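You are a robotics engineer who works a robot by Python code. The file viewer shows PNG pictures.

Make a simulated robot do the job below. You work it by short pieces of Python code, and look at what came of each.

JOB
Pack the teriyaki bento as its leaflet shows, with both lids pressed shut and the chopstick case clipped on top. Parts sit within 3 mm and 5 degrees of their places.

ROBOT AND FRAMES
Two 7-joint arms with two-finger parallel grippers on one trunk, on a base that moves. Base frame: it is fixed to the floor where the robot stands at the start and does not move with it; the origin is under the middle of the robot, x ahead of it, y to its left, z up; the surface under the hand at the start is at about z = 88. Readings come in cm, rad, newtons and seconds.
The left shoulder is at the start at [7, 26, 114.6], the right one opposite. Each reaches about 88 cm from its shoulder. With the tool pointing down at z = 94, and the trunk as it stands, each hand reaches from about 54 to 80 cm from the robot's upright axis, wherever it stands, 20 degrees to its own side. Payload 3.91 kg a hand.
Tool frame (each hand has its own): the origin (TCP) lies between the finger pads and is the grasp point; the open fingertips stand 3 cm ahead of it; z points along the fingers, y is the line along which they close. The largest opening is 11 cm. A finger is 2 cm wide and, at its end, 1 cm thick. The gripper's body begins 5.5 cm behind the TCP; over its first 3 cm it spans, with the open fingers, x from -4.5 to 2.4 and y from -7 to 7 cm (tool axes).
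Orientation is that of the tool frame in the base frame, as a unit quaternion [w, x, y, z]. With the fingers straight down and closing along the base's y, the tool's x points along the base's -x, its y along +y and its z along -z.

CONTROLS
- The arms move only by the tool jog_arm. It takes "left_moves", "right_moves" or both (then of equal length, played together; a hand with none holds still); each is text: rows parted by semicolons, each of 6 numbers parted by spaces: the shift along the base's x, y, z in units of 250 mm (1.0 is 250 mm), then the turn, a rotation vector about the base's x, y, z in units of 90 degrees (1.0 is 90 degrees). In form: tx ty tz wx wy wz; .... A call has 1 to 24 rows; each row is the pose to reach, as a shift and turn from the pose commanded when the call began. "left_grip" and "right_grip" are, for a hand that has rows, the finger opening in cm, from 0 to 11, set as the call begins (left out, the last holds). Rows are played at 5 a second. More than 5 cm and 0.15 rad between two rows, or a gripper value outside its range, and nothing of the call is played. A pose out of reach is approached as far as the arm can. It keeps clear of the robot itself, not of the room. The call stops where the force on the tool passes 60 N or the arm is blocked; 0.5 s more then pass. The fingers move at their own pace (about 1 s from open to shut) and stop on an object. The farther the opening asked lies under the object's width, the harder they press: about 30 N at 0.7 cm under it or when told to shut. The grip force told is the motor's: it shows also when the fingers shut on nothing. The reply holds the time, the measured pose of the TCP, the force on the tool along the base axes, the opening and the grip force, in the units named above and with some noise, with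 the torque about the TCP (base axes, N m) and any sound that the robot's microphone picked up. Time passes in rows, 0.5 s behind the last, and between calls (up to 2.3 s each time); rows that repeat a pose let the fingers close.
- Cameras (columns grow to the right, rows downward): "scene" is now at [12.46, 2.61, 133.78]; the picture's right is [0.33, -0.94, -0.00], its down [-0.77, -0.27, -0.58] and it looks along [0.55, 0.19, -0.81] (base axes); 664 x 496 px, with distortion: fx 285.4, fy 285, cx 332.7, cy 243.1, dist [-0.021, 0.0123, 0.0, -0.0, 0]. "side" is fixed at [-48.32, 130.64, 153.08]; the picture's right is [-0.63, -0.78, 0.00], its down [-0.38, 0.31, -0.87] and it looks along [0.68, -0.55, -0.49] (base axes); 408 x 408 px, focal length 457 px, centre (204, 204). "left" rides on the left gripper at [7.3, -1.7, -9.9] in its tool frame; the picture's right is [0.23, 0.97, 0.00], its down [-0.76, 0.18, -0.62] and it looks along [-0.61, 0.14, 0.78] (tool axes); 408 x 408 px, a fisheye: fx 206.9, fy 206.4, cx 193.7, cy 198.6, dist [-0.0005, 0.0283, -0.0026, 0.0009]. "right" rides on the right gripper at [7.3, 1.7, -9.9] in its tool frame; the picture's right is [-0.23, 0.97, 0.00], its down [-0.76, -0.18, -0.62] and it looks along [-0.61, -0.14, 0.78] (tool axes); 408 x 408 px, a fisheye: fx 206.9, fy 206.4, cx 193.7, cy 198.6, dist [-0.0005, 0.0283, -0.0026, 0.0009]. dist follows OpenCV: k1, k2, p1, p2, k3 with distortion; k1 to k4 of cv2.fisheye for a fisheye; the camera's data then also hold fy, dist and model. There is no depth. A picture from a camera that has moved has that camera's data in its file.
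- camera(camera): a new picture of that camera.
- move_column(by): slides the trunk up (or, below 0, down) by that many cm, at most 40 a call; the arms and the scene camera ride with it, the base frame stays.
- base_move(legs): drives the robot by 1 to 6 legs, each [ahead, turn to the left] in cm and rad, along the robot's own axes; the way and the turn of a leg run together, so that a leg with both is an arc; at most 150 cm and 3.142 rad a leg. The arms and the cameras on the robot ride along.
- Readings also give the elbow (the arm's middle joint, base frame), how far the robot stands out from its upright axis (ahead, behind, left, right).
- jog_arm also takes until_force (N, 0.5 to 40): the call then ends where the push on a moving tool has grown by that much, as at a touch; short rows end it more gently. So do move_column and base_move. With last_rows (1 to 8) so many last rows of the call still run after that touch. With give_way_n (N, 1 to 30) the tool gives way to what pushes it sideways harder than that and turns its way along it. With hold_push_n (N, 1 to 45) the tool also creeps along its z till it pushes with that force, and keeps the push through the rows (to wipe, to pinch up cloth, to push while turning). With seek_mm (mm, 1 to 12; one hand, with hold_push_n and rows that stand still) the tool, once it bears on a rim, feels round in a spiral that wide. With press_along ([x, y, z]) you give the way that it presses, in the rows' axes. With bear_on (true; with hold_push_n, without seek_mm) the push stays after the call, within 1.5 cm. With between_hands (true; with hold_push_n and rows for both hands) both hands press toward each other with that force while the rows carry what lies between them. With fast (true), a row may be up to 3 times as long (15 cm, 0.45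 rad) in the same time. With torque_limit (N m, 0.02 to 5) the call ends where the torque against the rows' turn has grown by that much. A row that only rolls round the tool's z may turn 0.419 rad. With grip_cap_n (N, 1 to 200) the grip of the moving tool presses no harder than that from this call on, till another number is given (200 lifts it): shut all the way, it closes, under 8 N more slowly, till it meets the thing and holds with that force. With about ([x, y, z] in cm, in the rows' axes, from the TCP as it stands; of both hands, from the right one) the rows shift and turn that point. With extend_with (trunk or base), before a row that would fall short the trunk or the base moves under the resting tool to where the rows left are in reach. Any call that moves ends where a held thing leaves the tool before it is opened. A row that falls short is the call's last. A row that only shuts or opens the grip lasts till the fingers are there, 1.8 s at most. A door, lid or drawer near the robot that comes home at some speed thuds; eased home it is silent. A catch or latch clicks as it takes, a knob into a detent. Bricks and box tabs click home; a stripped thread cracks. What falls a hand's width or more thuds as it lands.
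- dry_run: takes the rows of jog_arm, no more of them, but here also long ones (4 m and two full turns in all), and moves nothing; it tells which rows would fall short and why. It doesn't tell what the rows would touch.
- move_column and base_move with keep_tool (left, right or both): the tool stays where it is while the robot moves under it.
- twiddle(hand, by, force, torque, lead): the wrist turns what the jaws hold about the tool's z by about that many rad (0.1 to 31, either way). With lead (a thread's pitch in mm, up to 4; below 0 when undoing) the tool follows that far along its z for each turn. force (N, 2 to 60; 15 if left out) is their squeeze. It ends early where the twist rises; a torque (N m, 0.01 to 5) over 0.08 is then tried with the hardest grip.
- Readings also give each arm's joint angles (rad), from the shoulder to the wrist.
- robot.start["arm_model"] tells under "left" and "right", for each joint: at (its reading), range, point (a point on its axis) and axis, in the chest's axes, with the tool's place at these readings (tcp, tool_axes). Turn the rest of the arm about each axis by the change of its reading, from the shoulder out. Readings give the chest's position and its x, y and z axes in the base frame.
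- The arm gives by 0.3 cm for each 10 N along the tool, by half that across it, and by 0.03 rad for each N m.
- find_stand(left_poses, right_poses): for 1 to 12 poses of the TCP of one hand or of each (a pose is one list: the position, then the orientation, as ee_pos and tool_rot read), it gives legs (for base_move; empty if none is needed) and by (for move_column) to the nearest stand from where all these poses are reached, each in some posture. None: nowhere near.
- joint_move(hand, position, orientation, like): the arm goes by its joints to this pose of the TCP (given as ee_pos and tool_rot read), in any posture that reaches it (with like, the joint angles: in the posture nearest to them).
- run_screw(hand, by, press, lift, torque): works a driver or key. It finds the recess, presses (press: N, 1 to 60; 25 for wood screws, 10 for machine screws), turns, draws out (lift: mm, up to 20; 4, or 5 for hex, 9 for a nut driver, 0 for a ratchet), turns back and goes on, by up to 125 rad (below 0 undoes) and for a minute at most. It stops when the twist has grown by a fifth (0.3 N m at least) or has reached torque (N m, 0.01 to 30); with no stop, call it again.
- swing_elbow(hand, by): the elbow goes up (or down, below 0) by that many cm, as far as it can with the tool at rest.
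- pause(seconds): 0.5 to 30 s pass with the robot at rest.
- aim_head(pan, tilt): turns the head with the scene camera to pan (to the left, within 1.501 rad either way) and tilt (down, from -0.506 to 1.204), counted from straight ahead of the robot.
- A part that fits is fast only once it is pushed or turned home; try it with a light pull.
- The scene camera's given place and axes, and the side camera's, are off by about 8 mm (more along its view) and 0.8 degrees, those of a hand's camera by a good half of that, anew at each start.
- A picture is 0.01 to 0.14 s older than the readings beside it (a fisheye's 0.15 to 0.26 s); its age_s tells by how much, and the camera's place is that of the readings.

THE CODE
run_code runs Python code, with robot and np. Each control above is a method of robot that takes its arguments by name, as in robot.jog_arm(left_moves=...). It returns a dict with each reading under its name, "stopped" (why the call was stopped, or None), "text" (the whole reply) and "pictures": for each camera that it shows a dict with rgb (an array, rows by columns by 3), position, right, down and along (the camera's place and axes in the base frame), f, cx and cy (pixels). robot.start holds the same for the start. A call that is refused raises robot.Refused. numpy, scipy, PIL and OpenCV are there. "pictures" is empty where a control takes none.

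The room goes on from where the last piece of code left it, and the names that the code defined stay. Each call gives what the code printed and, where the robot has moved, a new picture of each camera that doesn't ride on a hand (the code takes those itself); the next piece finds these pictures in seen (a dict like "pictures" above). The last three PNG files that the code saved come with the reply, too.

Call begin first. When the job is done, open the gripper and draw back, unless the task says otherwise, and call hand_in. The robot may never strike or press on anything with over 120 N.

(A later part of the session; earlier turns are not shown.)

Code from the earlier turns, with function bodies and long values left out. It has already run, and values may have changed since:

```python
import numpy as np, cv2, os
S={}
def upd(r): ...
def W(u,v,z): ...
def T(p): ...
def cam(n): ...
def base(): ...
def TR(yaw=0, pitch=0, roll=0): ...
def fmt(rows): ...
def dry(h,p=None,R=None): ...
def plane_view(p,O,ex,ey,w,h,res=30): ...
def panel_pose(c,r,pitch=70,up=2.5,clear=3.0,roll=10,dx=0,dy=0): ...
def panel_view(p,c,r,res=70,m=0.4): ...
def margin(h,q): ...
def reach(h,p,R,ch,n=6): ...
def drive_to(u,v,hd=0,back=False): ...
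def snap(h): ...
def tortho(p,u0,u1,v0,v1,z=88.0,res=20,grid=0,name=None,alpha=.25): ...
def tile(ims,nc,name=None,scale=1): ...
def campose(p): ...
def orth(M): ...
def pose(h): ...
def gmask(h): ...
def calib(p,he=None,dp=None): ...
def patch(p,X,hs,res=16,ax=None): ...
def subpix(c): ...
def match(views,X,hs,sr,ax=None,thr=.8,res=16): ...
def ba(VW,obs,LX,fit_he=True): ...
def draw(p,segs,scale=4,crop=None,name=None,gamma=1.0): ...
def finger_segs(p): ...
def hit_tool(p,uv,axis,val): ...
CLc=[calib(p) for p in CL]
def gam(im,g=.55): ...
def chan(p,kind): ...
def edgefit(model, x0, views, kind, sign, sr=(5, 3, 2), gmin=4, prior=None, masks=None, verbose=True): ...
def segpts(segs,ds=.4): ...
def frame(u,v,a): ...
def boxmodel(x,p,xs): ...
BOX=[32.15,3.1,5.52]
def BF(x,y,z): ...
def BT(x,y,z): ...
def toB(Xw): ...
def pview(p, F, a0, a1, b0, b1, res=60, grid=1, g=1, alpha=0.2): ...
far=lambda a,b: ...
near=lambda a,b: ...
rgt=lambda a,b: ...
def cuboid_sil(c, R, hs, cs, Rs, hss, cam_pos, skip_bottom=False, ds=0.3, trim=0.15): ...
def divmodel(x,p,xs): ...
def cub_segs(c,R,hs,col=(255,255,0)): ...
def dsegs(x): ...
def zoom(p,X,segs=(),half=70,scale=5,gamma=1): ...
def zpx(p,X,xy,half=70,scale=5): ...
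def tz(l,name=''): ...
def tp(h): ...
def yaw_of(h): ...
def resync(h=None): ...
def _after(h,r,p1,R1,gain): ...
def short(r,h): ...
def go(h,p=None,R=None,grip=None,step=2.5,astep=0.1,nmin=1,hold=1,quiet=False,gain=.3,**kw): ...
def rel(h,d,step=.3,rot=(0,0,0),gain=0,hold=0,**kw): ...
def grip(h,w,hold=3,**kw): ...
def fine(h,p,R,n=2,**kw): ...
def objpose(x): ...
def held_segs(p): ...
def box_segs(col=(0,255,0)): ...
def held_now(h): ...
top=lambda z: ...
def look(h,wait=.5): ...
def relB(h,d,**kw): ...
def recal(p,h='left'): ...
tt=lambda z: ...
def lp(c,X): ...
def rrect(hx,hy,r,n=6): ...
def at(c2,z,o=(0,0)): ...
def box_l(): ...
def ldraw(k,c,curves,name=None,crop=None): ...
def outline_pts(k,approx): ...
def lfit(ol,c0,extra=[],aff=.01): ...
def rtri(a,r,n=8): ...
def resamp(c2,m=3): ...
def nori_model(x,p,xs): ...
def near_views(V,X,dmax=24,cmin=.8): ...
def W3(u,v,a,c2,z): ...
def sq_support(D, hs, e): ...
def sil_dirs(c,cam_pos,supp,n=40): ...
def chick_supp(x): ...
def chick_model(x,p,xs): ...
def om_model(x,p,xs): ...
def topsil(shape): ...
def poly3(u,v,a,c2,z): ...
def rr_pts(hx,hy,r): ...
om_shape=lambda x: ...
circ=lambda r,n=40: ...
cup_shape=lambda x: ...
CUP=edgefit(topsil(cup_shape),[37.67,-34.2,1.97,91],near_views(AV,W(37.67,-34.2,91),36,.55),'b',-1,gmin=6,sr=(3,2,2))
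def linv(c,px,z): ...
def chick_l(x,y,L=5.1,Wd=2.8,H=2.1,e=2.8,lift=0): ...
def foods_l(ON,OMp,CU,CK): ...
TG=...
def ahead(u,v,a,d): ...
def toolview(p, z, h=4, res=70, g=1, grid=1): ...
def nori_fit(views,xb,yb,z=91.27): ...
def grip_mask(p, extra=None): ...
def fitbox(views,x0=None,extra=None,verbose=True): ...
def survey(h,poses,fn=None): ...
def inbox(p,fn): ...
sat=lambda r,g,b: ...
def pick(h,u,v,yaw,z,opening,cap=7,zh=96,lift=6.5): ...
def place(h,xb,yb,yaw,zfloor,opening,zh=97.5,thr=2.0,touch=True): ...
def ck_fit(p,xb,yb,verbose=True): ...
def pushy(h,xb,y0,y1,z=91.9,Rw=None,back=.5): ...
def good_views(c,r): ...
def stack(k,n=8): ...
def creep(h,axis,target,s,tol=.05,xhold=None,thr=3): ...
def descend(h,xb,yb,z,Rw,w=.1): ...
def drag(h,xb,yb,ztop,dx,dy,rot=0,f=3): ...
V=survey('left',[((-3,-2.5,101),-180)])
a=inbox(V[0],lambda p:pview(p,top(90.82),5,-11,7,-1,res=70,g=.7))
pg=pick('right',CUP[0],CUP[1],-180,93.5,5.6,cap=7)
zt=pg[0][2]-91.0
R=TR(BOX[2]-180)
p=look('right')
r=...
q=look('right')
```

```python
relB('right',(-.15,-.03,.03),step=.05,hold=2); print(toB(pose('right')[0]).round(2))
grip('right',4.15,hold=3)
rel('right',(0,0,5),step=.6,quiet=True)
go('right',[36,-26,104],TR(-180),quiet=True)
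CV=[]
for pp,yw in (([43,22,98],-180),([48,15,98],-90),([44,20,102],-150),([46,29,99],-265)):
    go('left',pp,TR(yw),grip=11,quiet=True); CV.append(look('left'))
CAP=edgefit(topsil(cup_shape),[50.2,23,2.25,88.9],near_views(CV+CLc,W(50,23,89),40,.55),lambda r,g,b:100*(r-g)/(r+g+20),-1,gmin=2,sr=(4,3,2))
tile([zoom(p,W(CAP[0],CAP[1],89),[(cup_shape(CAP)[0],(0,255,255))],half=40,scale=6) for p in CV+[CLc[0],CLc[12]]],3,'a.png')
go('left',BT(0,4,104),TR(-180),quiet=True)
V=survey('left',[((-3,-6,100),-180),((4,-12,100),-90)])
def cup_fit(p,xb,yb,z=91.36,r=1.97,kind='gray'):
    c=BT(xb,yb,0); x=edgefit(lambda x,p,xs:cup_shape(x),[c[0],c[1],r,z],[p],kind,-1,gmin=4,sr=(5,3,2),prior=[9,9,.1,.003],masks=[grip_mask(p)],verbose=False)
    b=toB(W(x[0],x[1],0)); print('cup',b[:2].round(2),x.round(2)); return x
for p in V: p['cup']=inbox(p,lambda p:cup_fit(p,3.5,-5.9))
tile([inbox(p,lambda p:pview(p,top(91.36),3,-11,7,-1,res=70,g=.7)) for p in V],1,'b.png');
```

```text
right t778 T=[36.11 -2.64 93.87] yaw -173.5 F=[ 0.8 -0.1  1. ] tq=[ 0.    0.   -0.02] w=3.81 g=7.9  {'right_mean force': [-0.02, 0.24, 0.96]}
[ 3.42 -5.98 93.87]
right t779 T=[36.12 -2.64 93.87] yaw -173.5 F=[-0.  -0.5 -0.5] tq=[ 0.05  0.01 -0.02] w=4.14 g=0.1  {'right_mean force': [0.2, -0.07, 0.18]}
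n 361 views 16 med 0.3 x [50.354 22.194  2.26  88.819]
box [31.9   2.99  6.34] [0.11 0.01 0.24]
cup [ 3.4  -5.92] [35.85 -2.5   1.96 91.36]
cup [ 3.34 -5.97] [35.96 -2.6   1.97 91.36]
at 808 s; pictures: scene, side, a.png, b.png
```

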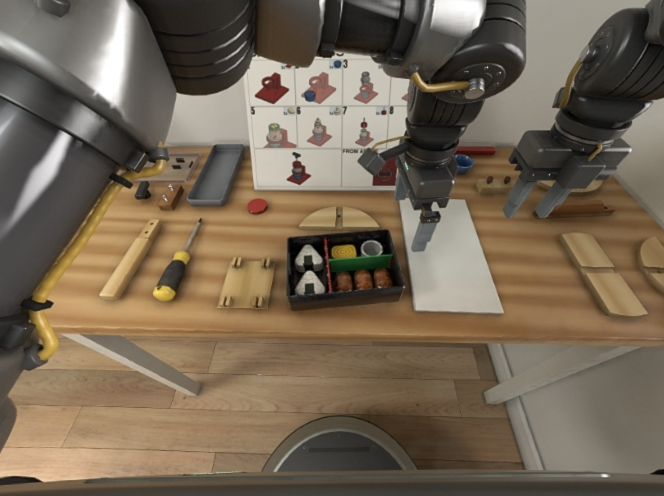

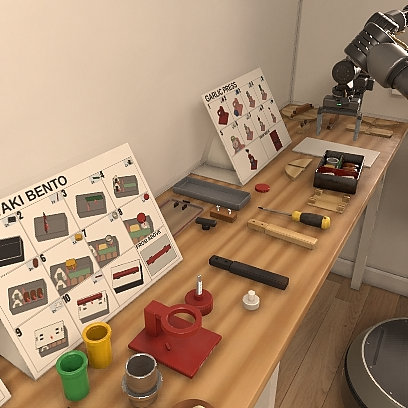

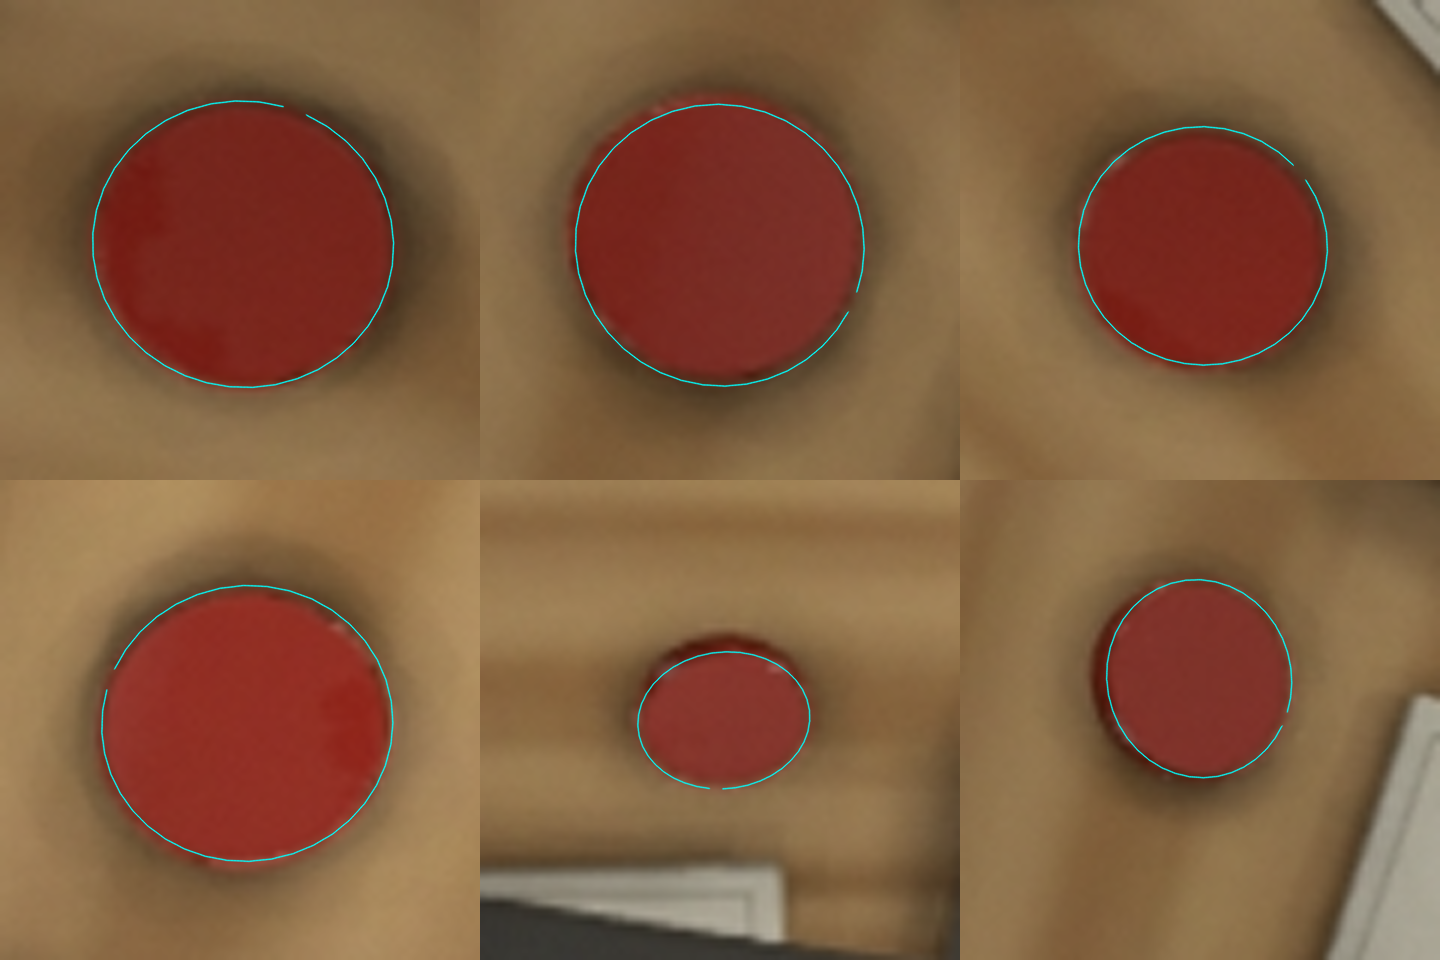

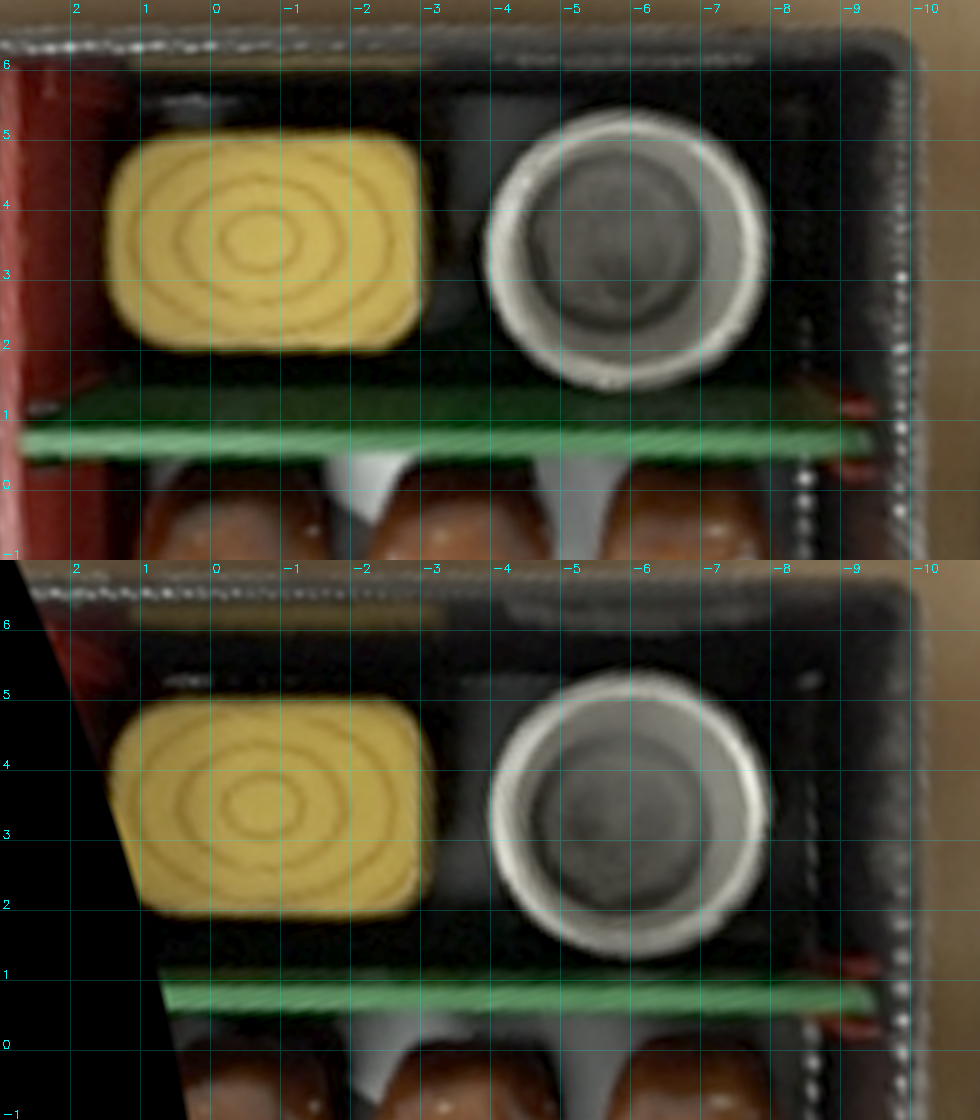

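```python
BOX[:]=[31.98,2.96,6.25]
go('left',[44,20,101],TR(-145),quiet=True)
go('left',[CAP[0],CAP[1],97],TR(-145),grip=5.8,quiet=True,hold=2)
go('left',[CAP[0],CAP[1],94],TR(-145),quiet=True,hold=2,gain=.6,step=.8)
r=go('left',[CAP[0],CAP[1],92],TR(-145),step=.4,until_force=3,gain=.7,hold=2)
r=rel('left',(0,0,-1.3),step=.08,until_force=2)
z0=tp('left')[2]
rel('left',(0,0,.15),hold=2)
p=look('left')
tile([toolview(p,p['ee'][2]-88.82)],1,'a.png');
```

```text
left t816 T=[50.2  22.18 91.78] yaw -145.3 F=[-0.5  0.  -0.2] tq=[-0.   -0.01  0.01] w=5.84 g=0.0  {'left_mean force': [0.12, -0.38, 0.31]}
left t819 T=[50.38 22.18 90.99] yaw -145.3 F=[-0.7  0.6  0.8] tq=[0.01 0.01 0.  ] w=5.81 g=0.1 STOP: stopped in row 15 (left hand): the force on the tool changed by as much as was asked; the commanded pose now l 
left t820 T=[50.44 22.17 91.15] yaw -145.2 F=[1.1 0.2 0.1] tq=[ 0.01 -0.   -0.02] w=5.82 g=0.0  {'left_mean force': [0.62, -0.12, 0.29]}
at 820 s; pictures: scene, side, a.png
```

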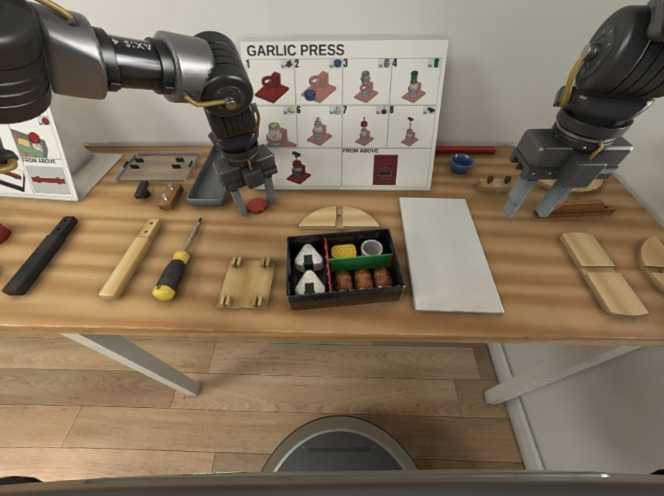

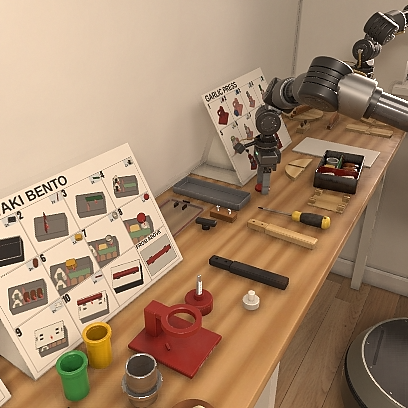

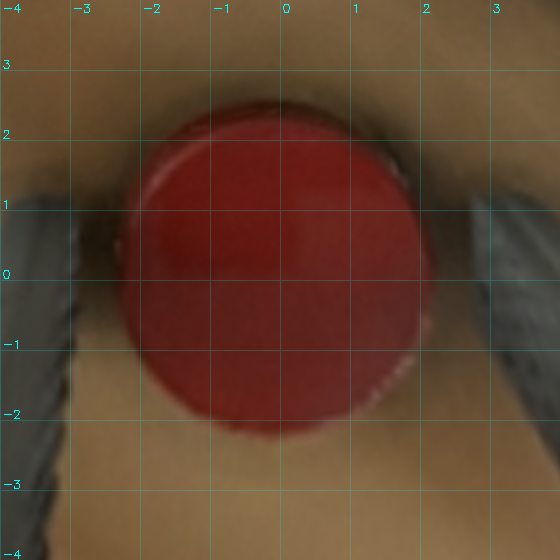

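```python
rel('left',(0,0,.08),hold=2,quiet=True)
grip('left',0,hold=9,grip_cap_n=10); pg=pose('left')
rel('left',(0,0,1.5),step=.4,quiet=True); rel('left',(-3,0,6),step=1.5,hold=1)
p=look('left'); zt=pg[0][2]-88.8; print(zt)
def cap_in_hand(p,zt):
    def sh(x):
        c2=circ(x[2],60); Pn=np.c_[c2+x[:2],np.full(60,x[3])]; On=np.c_[c2/x[2],np.zeros(60)]; Tn=np.cross(On,[0,0,1])
        return Pn@p['eR'].T+p['ee'],Tn@p['eR'].T,On@p['eR'].T
    x=edgefit(topsil(sh),[0,0,2.25,zt],[p],lambda r,g,b:100*(r-g)/(r+g+20),-1,gmin=2,sr=(4,3,2),prior=[9,9,.05,.02],masks=[np.full((408,408),255,np.uint8)])
    return x
CIH=cap_in_hand(p,zt)
tile([toolview(p,zt)],1,'a.png');
```

```text
left t824 T=[50.33 22.09 91.27] yaw -145.3 F=[-0.2  0.8  0.1] tq=[ 0.01 -0.    0.03] w=4.51 g=8.8  {'left_mean force': [-0.11, 0.14, 0.24]}
left t827 T=[47.25 22.14 98.77] yaw -145.3 F=[ 0.4 -0.4 -0.8] tq=[-0.02  0.01 -0.01] w=4.51 g=9.4  
2.4724655068990415
n 40 views 1 med 0.16 x [0.064 0.003 2.235 2.473]
at 827 s; pictures: scene, side, a.png
```

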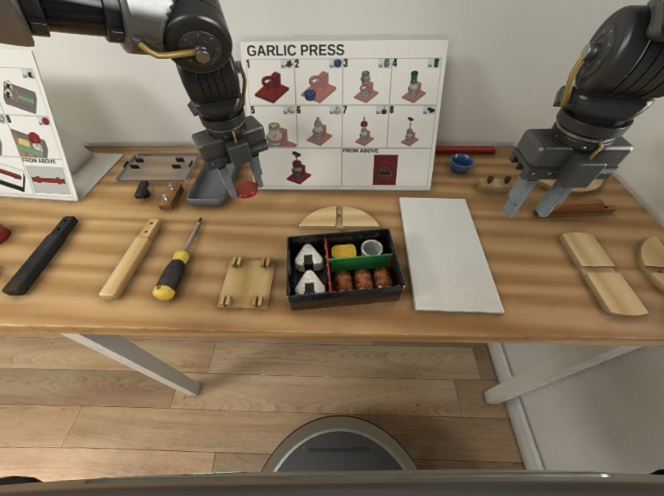

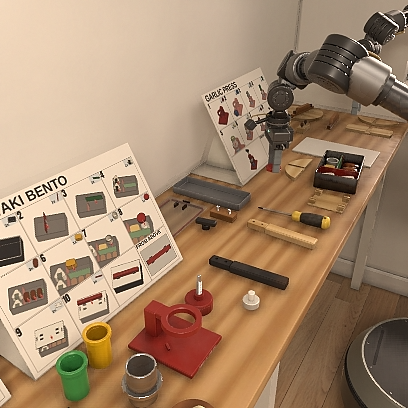

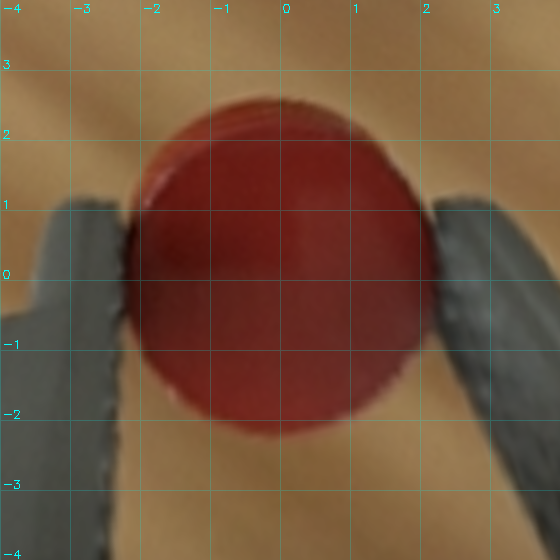

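```python
R=TR(BOX[2]-180)
go('left',BT(-2,-5.93,100),R,step=1.5,quiet=True)
ex=[[a,b,c] for a,b in circ(2.45,12) for c in(2.4,3.4)]
def cup_fit2(p,u,v):
    x=edgefit(lambda x,p,xs:cup_shape(x),[u,v,1.965,91.36],[p],'b',-1,gmin=4,sr=(5,3,2),prior=[9,9,.01,.003],masks=[grip_mask(p,ex)]); print('cup in box',toB(W(x[0],x[1],0)).round(2)); return x
p=look('left'); c0=cup_fit2(p,35.9,-2.55); fitbox([p],extra=ex)
go('left',[c0[0]-.06,c0[1],99.5],R,step=1,quiet=True,hold=2,gain=.5)
q=look('left'); c1=cup_fit2(q,c0[0],c0[1]); print(tp('left').round(2))
tile([zoom(v,W(c[0],c[1],91.4),[(cup_shape(c)[0],(0,255,255))],half=70,scale=5,gamma=.7) for v,c in((p,c0),(q,c1))],2,'a.png');
```

```text
n 44 views 1 med 0.12 x [35.963 -2.534  1.964 91.36 ]
cup in box [ 3.36 -5.89  0.  ]
n 60 views 1 med 0.17 x [32.063  2.938  5.854 12.699 19.4   93.149]
n 25 views 1 med 0.08 x [36.044 -2.486  1.965 91.36 ]
cup in box [ 3.45 -5.86  0.  ]
[35.77 -2.53 99.52]
at 835 s; pictures: scene, side, a.png
```

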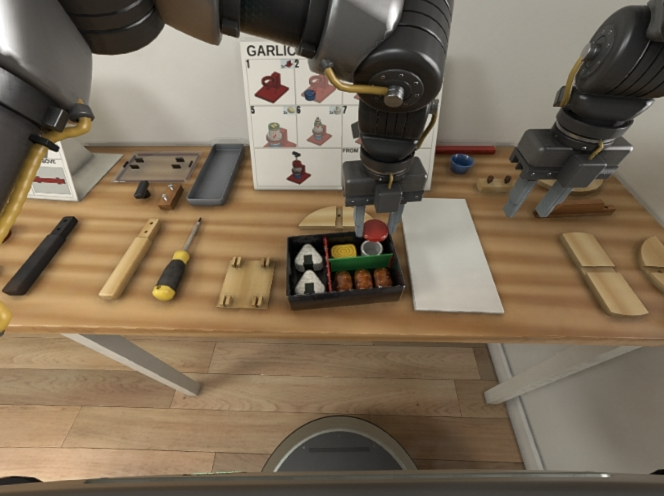

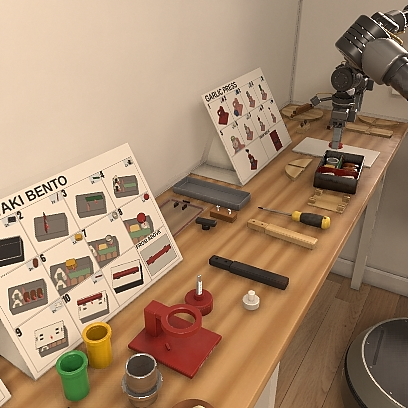

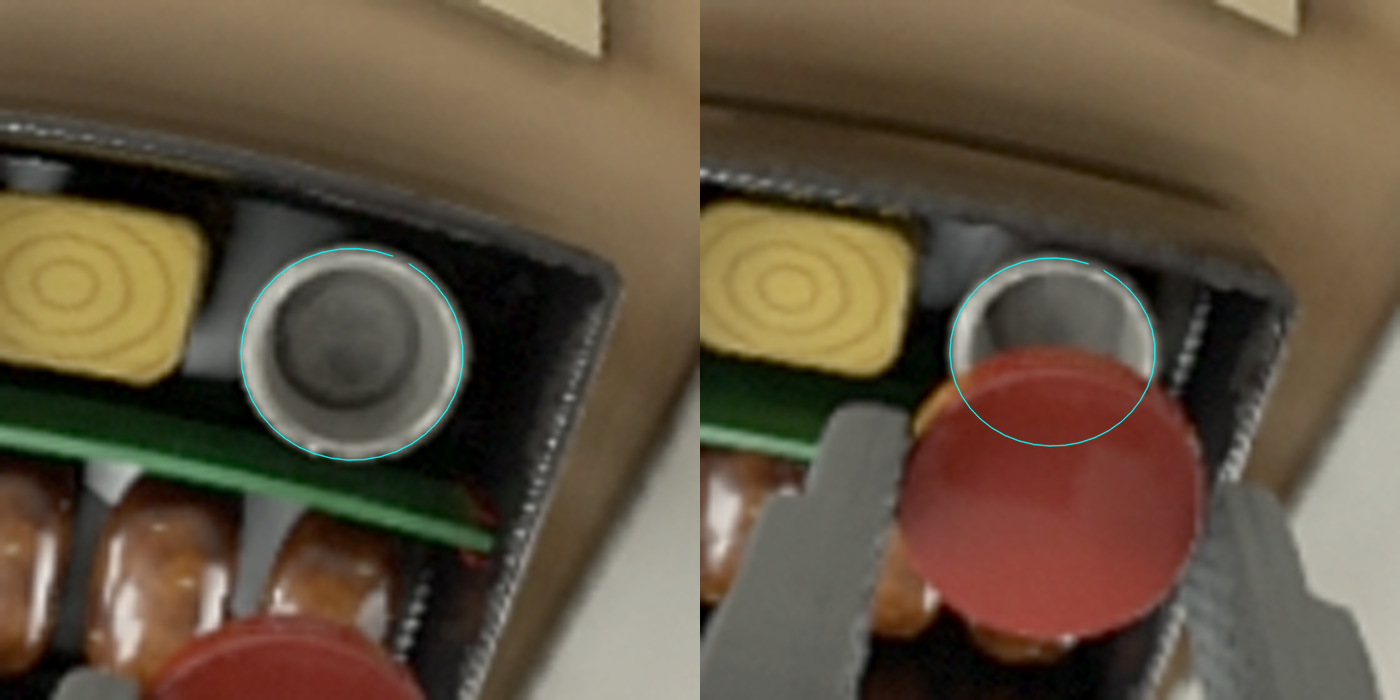

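```python
cu=np.array([36.0-.05,-2.5])
go('left',[cu[0],cu[1],97.6],R,step=.4,hold=2,gain=.6,quiet=True)
q=look('left'); c2=cup_fit2(q,36.0,-2.5); print(tp('left').round(2))
go('left',[cu[0],cu[1],96.5],R,step=.2,hold=2,gain=.6,quiet=True,until_force=2.5); print(tp('left').round(2))
q2=look('left')
tile([zoom(q,W(c2[0],c2[1],91.4),[(cup_shape(c2)[0],(0,255,255))],half=70,scale=5,gamma=.7),pview(q2,top(93.3),-1,-11,8,-2,res=70,g=.6)],2,'a.png');
```

```text
n 18 views 1 med 0.13 x [36.063 -2.497  1.965 91.36 ]
cup in box [ 3.46 -5.87  0.  ]
[35.86 -2.52 97.61]
[35.96 -2.4  96.47]
at 839 s; pictures: scene, side, a.png
```

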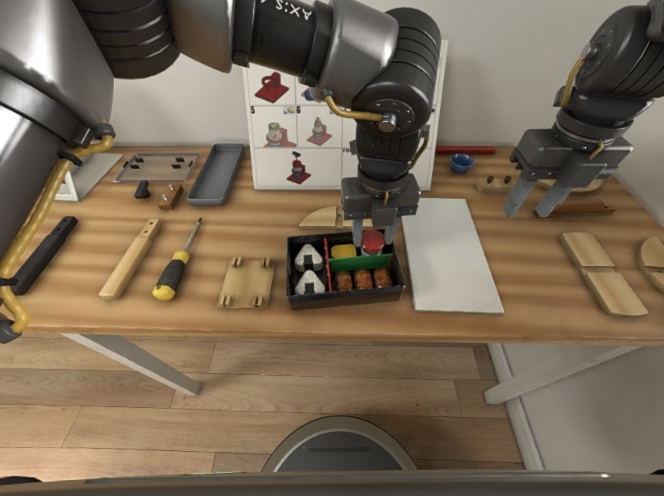

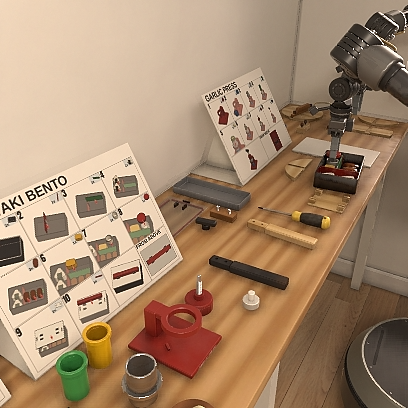

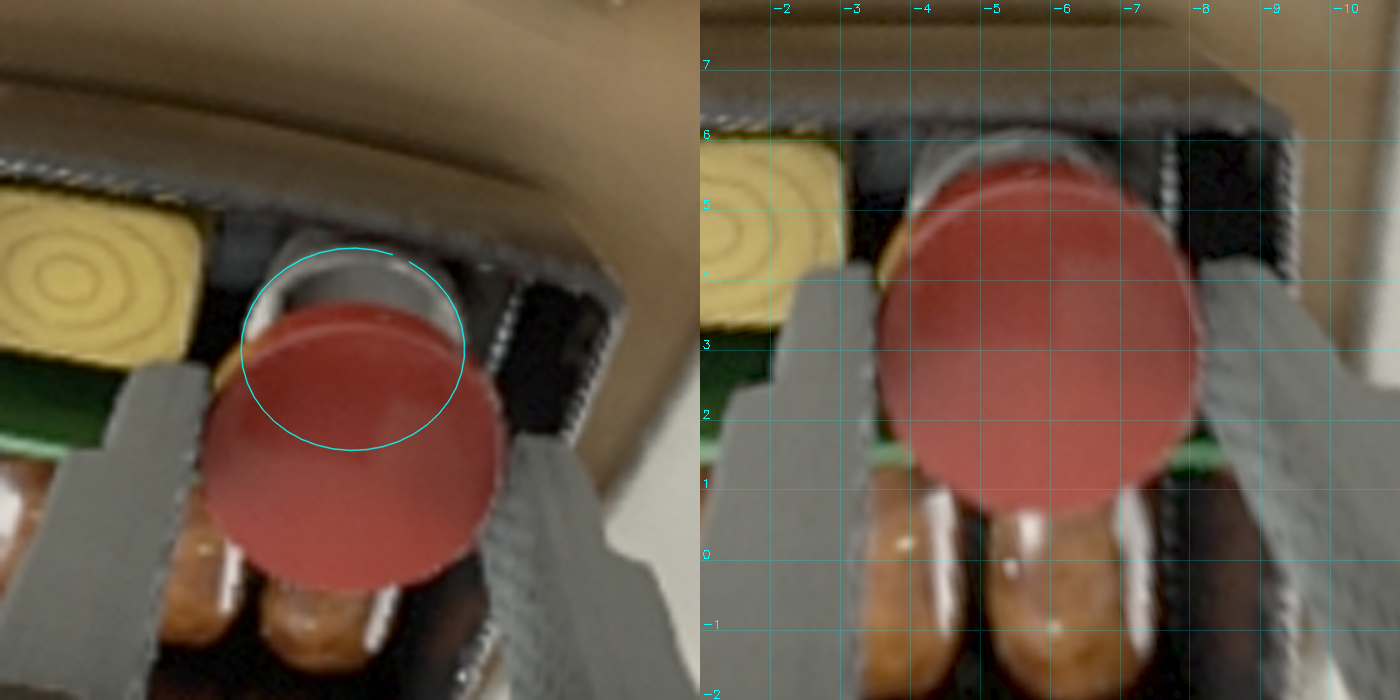

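```python
r=rel('left',(0,0,-1.1),step=.1,until_force=2,hold=2); print(toB(pose('left')[0]).round(2))
if not r['stopped']:
    b=tp('left'); e=np.array([35.98,-2.5])-b[:2]; print(e)
    rel('left',(e[0]*.8,e[1]*.8,-.3),step=.1,until_force=2,hold=2)
    r=rel('left',(0,0,-1.3),step=.06,until_force=3); print(toB(pose('left')[0]).round(2))
q2=look('left')
tile([pview(q2,top(q2['ee'][2]-2.47),-1,-11,8,-2,res=70,g=.6)],1,'a.png');
```

```text
left t842 T=[36.09 -2.49 95.5 ] yaw -173.8 F=[ 0.5 -0.2  0.4] tq=[ 0.02 -0.04  0.  ] w=4.51 g=8.6  {'left_mean force': [-0.27, -0.31, -0.39]}
[ 3.49 -5.86 95.5 ]
[-0.11184711 -0.01332842]
left t843 T=[35.9  -2.49 95.22] yaw -173.7 F=[ 0.1 -0.8 -0.2] tq=[-0.01 -0.04 -0.01] w=4.51 g=9.0  {'left_mean force': [-0.24, -0.0, -0.59]}
left t847 T=[35.86 -2.43 94.36] yaw -173.7 F=[-1.   0.2  0.2] tq=[0.04 0.02 0.01] w=4.51 g=8.8 STOP: stopped in row 18 (left hand): the force on the tool changed by as much as was asked; the commanded pose now l 
[ 3.26 -5.78 94.36]
at 848 s; pictures: scene, side, a.png
```

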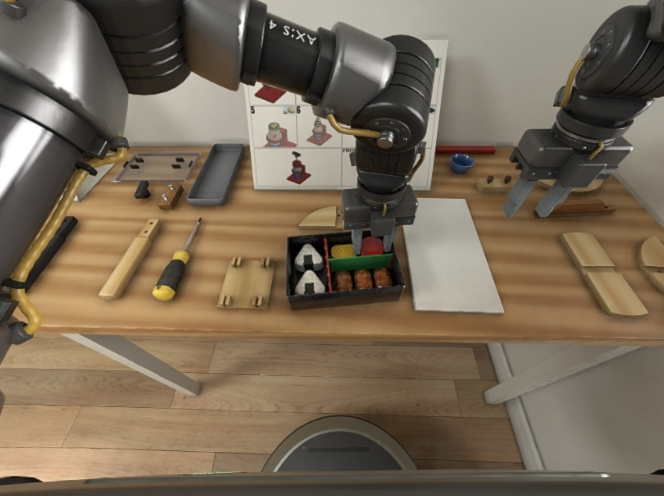

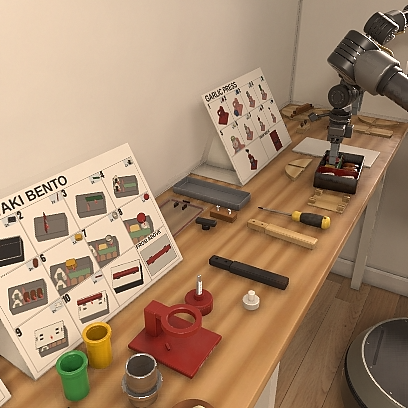

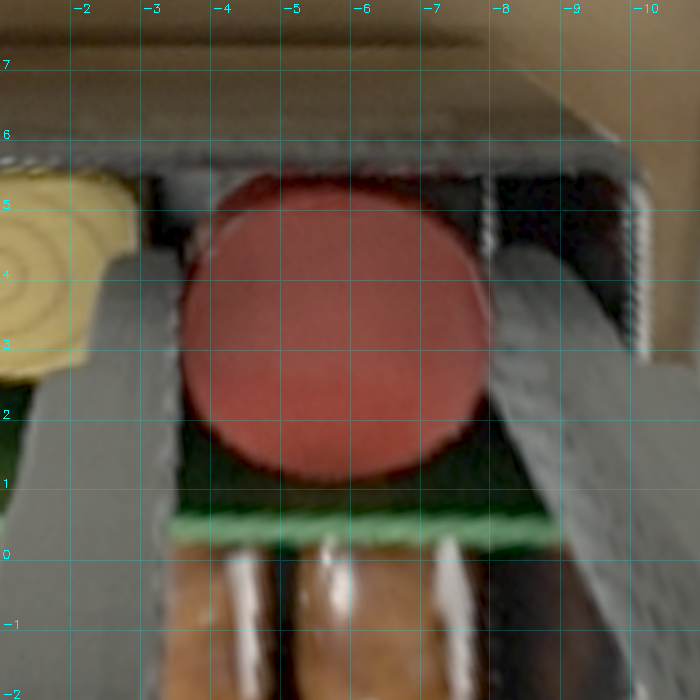

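```python
r=relB('left',(.2,-.04,.1),step=.05,hold=2,until_force=3); print(toB(pose('left')[0]).round(2))
r=rel('left',(0,0,-.9),step=.05,until_force=3); print(toB(pose('left')[0]).round(2))
q2=look('left')
tile([pview(q2,top(q2['ee'][2]-2.47),-1,-11,8,-2,res=70,g=.6)],1,'a.png');
```

```text
left t850 T=[36.12 -2.54 94.49] yaw -173.7 F=[-0.1 -0.2  0. ] tq=[0.02 0.02 0.  ] w=4.51 g=9.0  {'left_mean force': [-0.5, 0.04, -0.01]}
[ 3.52 -5.91 94.49]
left t853 T=[36.06 -2.6  93.99] yaw -173.7 F=[-0.3 -0.3  0.7] tq=[0.02 0.03 0.01] w=4.51 g=8.4 STOP: stopped in row 13 (left hand): the force on the tool changed by as much as was asked; the commanded pose now l 
[ 3.45 -5.97 93.99]
at 853 s; pictures: scene, side, a.png
```

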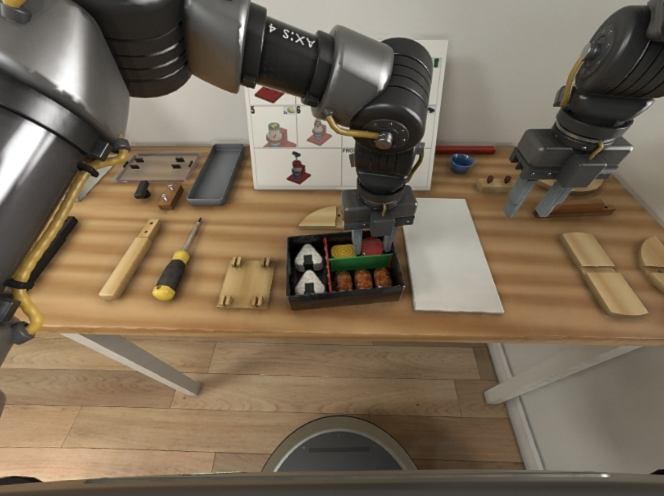

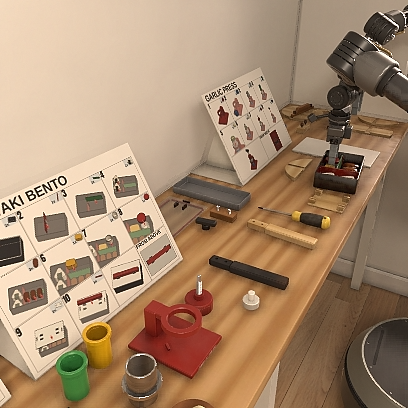

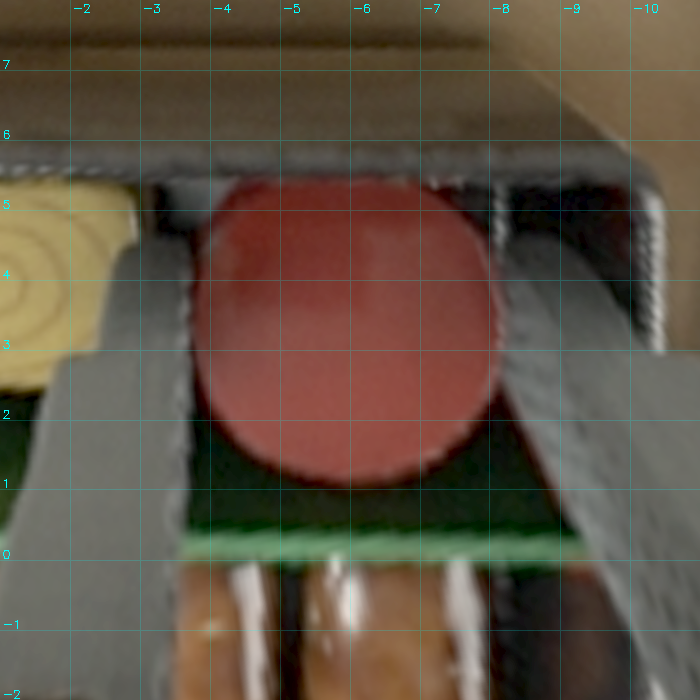

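```python
relB('left',(0,.1,0),step=.03,hold=3,grip=4.82,quiet=True)
rel('left',(0,0,4.5),step=.5,quiet=True)
V=survey('left',[((-3,-6,100),-180)])
redc=lambda r,g,b:r-g
def cap_fit(p,xb,yb,z=91.55):
    c=BT(xb,yb,0); x=edgefit(lambda x,p,xs:cup_shape(x),[c[0],c[1],2.24,z],[p],redc,-1,gmin=3,sr=(5,3,2),prior=[9,9,.1,.003],masks=[grip_mask(p)],verbose=False)
    b=toB(W(x[0],x[1],0)); print('cap',b[:2].round(2),x.round(2)); return x
cx=inbox(V[0],lambda p:cap_fit(p,3.45,-5.95))
tile([inbox(p,lambda p:pview(p,top(91.55),3,-11,7,-1,res=70,g=.7)) for p in V],1,'a.png');
b=toB(W(cx[0],cx[1],0))
descend('left',b[0],b[1],95.1,TR(BOX[2]-180))
r=rel('left',(0,0,-1),step=.06,until_force=2.5); print(toB(pose('left')[0]).round(2))
r=rel('left',(0,0,-1.2),step=.06,until_force=18); print(r['text'].split('\n')[-1]); print([ (k,v) for k,v in r.items() if 'sound' in k or 'heard' in k])
```

```text
box [32.11  2.82  6.2 ] [0. 0. 0.]
cap [ 3.4  -5.73] [36.11 -2.5   2.25 91.55]
left t865 T=[36.19 -2.45 94.73] yaw -173.7 F=[-0.4  0.1  1. ] tq=[0.02 0.01 0.  ] w=0.00 g=20.6 STOP: stopped in row 9 (left hand): the force on the tool changed by as much as was asked; the commanded pose now li 
[ 3.49 -5.68 94.73]
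left t869 T=[36.15 -2.54 94.65] yaw -173.8 F=[-0.  -0.3  2.5] tq=[ 0.01 -0.    0.  ] w=0.00 g=20.4 STOP: stopped in row 15 (left hand): the force on the tool changed by as much as was asked; the commanded pose now l 
stopped in row 15 (left hand): the force on the tool changed by as much as was asked; the commanded pose now lies on the row's line, as far along as the tool got
[]
at 869 s; pictures: scene, side, a.png
```

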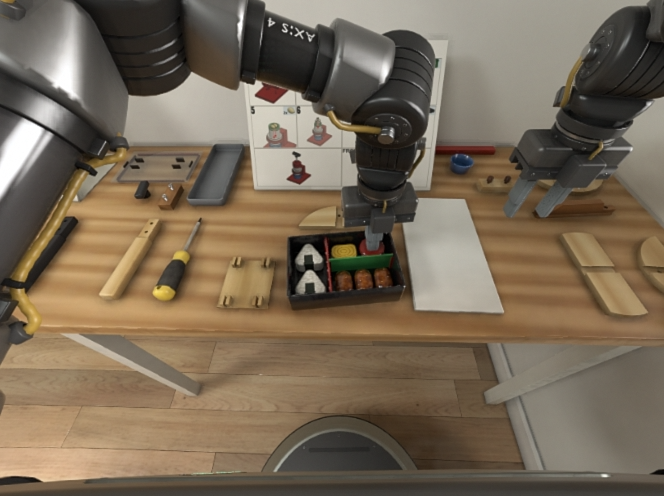

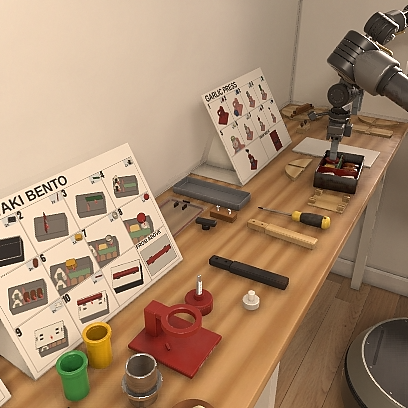

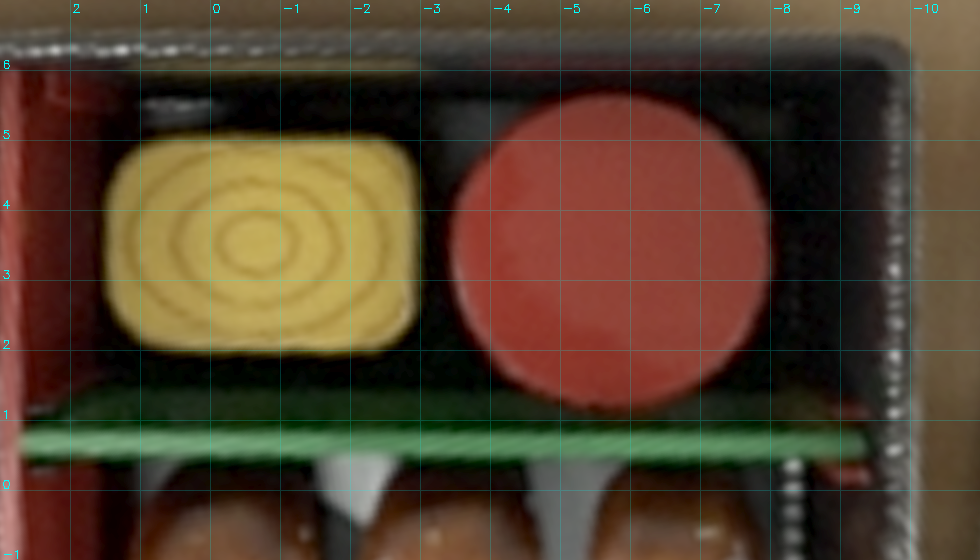

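```python
def press(h,f,n=8,**kw):
    r=upd(robot.jog_arm(**{h+'_moves':fmt([np.zeros(6)]*n)},hold_push_n=f,**kw)); resync(h); short(r,h); return r
r=press('left',15); 
r=press('left',28); print(r['text'])
r=press('left',3); 
```

```text
left t871 T=[36.1  -2.58 94.61] yaw -173.7 F=[-0.5  0.5 14.9] tq=[ 0.04 -0.03  0.  ] w=0.00 g=20.3  {'left_mean force': [0.4, 0.01, 12.62]}
left t872 T=[35.95 -2.58 94.54] yaw -173.7 F=[ 0.   0.5 28.5] tq=[ 0.   -0.02 -0.01] w=0.00 g=20.8  {'left_mean force': [0.84, 0.62, 25.92]}
t: 872.4
left_ee_pos: [34.26, 11.13, 94.57]
left_tool_rot: [0.005, 0.97, 0.245, 0.003]
left_contact_force: [-0.2, 0.5, 28.5]
left_mean force: [0.55, 0.89, 25.92]
left_torque: [0.01, -0.02, -0.01]
left_grip_width: 0.0
left_grasp_force: 20.8
left_joint angles: [2.005, -0.194, -1.951, 1.581, -1.091, 0.415, 0.311]
left_elbow: [20.38, 29.52, 129.12]
right_ee_pos: [42.69, -10.62, 104.1]
right_tool_rot: [0.0, 0.981, 0.193, 0.001]
right_contact_force: [0.6, 0.9, 0.1]
right_mean force: [0.11, 0.09, 0.08]
right_torque: [-0.02, -0.03, 0.02]
right_grip_width: 4.14
right_grasp_force: 0.0
right_joint angles: [2.334, 0.712, -2.122, 2.096, -1.279, 0.471, -0.253]
right_elbow: [36.72, -33.66, 134.38]
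left joints allow a turn about the tool's z of: [2.618, -2.793]
trunk travel left (down, up): [-65.6, 28.4]
robot x, y, heading: [-10.22, -0.97, 0.416]
stands out: [55.9, 28.4, 32.7, 56.6]
chest position: [-10.77, -1.24, 114.52]
chest axes: [[0.9173, 0.3981, 0.0021], [-0.3981, 0.9173, -0.0002], [-0.002, -0.0006, 1.0]]
head pan, tilt: [0.0, 0.899]
left t874 T=[36.08 -2.57 94.69] yaw -173.7 F=[ 0.1 -0.8  3.3] tq=[-0.01 -0.03  0.  ] w=0.00 g=21.0  {'left_mean force': [0.38, -0.32, 6.49]}
at 874 s; pictures: scene, side
```

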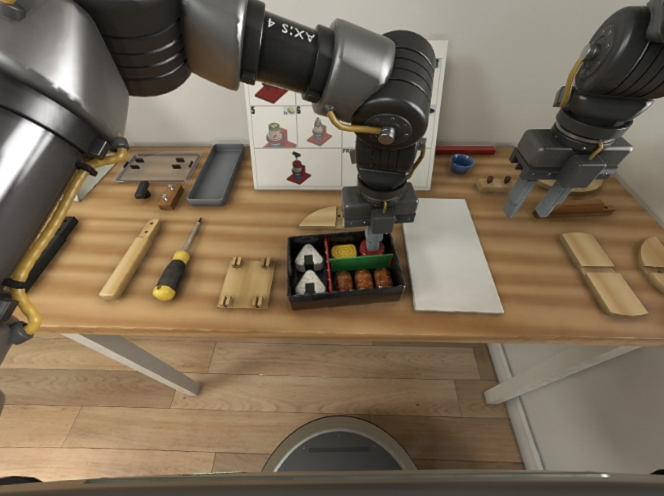

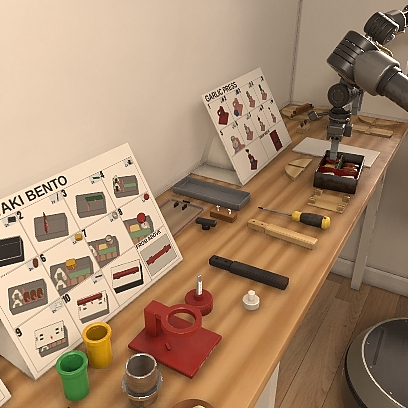

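```python
KNOWN=set(robot.start.keys())
def upd(r):
    S.update({k:v for k,v in r.items() if k!='pictures'})
    for k in r:
        if k not in KNOWN and 'joints allow' not in k and 'mean force' not in k and not k.startswith('stopped'): print('  >>',k,':',r[k])
    return r
rel('left',(0,0,3),step=.6,quiet=True)
V=survey('left',[((-3,-6,100),-180)])
cx=inbox(V[0],lambda p:cap_fit(p,3.4,-5.73,91.6))
R=TR(BOX[2]-180)
go('left',[cx[0],cx[1]+.05,98],R,grip=4.8,quiet=True,hold=3)
go('left',[cx[0],cx[1]+.05,96.5],R,quiet=True,hold=2,gain=.6,step=.4)
q=look('left'); print(toB(q['ee']).round(2))
tile([pview(q,top(93.3),-1,-11,8,-2,res=60,g=.6),pview(q,top(91.6),-1,-11,8,-2,res=60,g=.6)],2,'a.png');
```

```text
>> taken : 
box [32.01  2.76  6.26] [0. 0. 0.]
cap [ 3.29 -5.77] [35.91 -2.62  2.25 91.6 ]
  >> taken : 
[ 3.34 -5.66 96.38]
at 880 s; pictures: scene, side, a.png
```

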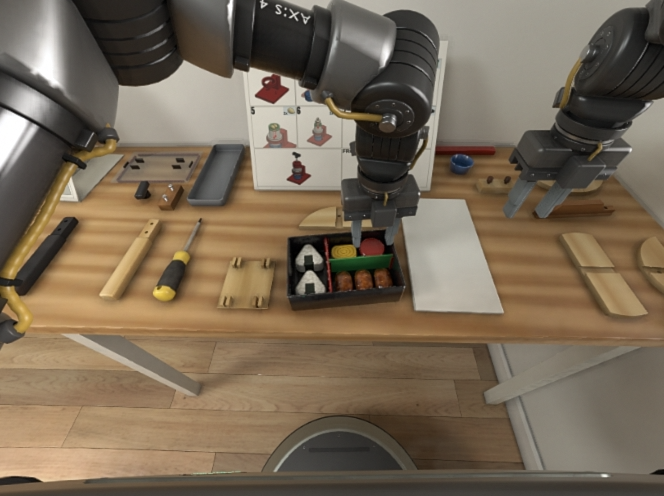

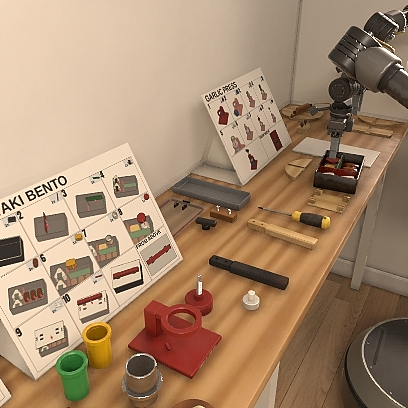

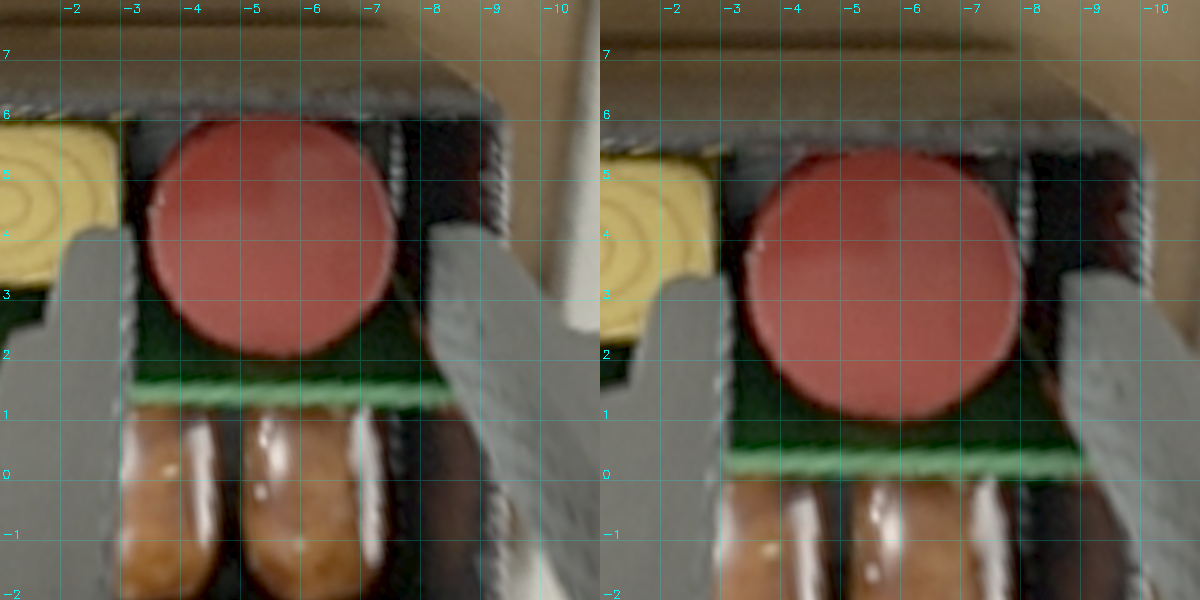

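```python
KNOWN.add('taken')
r=rel('left',(0,0,-2.3),step=.12,until_force=2,hold=2); print(toB(pose('left')[0]).round(2))
if not r['stopped']:
    grip('left',0,hold=6,grip_cap_n=10); pg=pose('left')
    r=rel('left',(0,0,3.6),step=.2,hold=2)
    q=look('left'); s=cam('scene')
    tile([zoom(q,q['ee']+[0,0,-3],half=70,scale=5,gamma=.7),zoom(s,q['ee']+[0,0,-3],half=35,scale=10,gamma=.7)],2,'a.png')
```

```text
left t883 T=[35.91 -2.66 95.23] yaw -174.0 F=[-1.2  0.4  0.5] tq=[ 0.   -0.04  0.  ] w=4.86 g=0.0 STOP: stopped in row 12 (left hand): the force on the tool changed by as much as was asked; the commanded pose now l 
[ 3.29 -5.81 95.23]
at 883 s; pictures: scene, side
```

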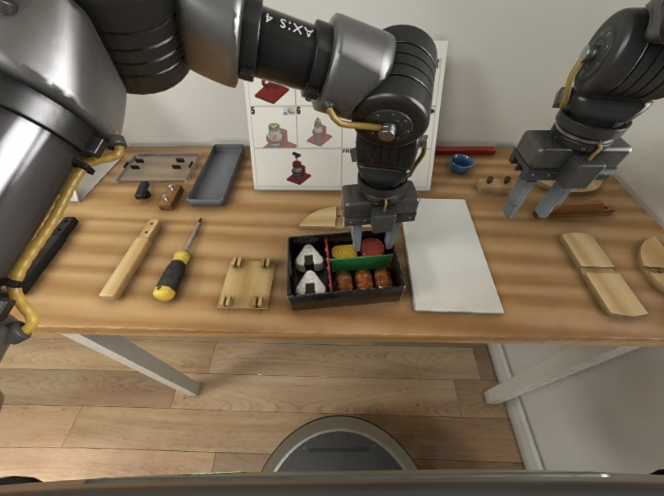

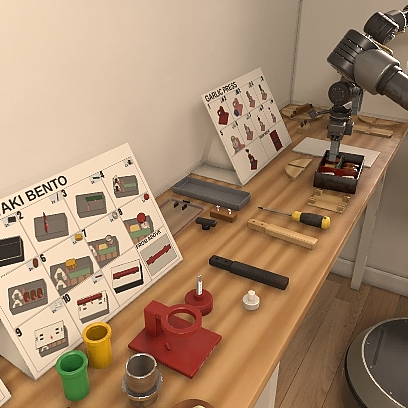

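```python
relB('left',(0,.12,0),step=.06,hold=2)
r=rel('left',(0,0,-1.15),step=.1,until_force=3,hold=2); print(toB(pose('left')[0]).round(2))
if tp('left')[2]<94.35:
    grip('left',0,hold=6,grip_cap_n=10); pg=pose('left')
    r=rel('left',(0,0,3.6),step=.2,hold=2)
    q=look('left'); s=cam('scene')
    tile([zoom(q,q['ee']+[0,0,-3],half=70,scale=5,gamma=.7),zoom(s,q['ee']+[0,0,-3],half=35,scale=10,gamma=.7)],2,'a.png')
```

```text
left t884 T=[35.95 -2.54 95.38] yaw -174.0 F=[-0.3  0.7  0.2] tq=[ 0.   -0.02 -0.03] w=4.86 g=0.1  {'left_mean force': [-0.1, 0.23, 0.11]}
left t887 T=[35.92 -2.52 94.66] yaw -174.0 F=[-0.8 -1.1  0.8] tq=[-0.03  0.   -0.01] w=4.86 g=0.6 STOP: stopped in row 10 (left hand): the force on the tool changed by as much as was asked; the commanded pose now l 
[ 3.32 -5.67 94.66]
at 887 s; pictures: scene, side
```

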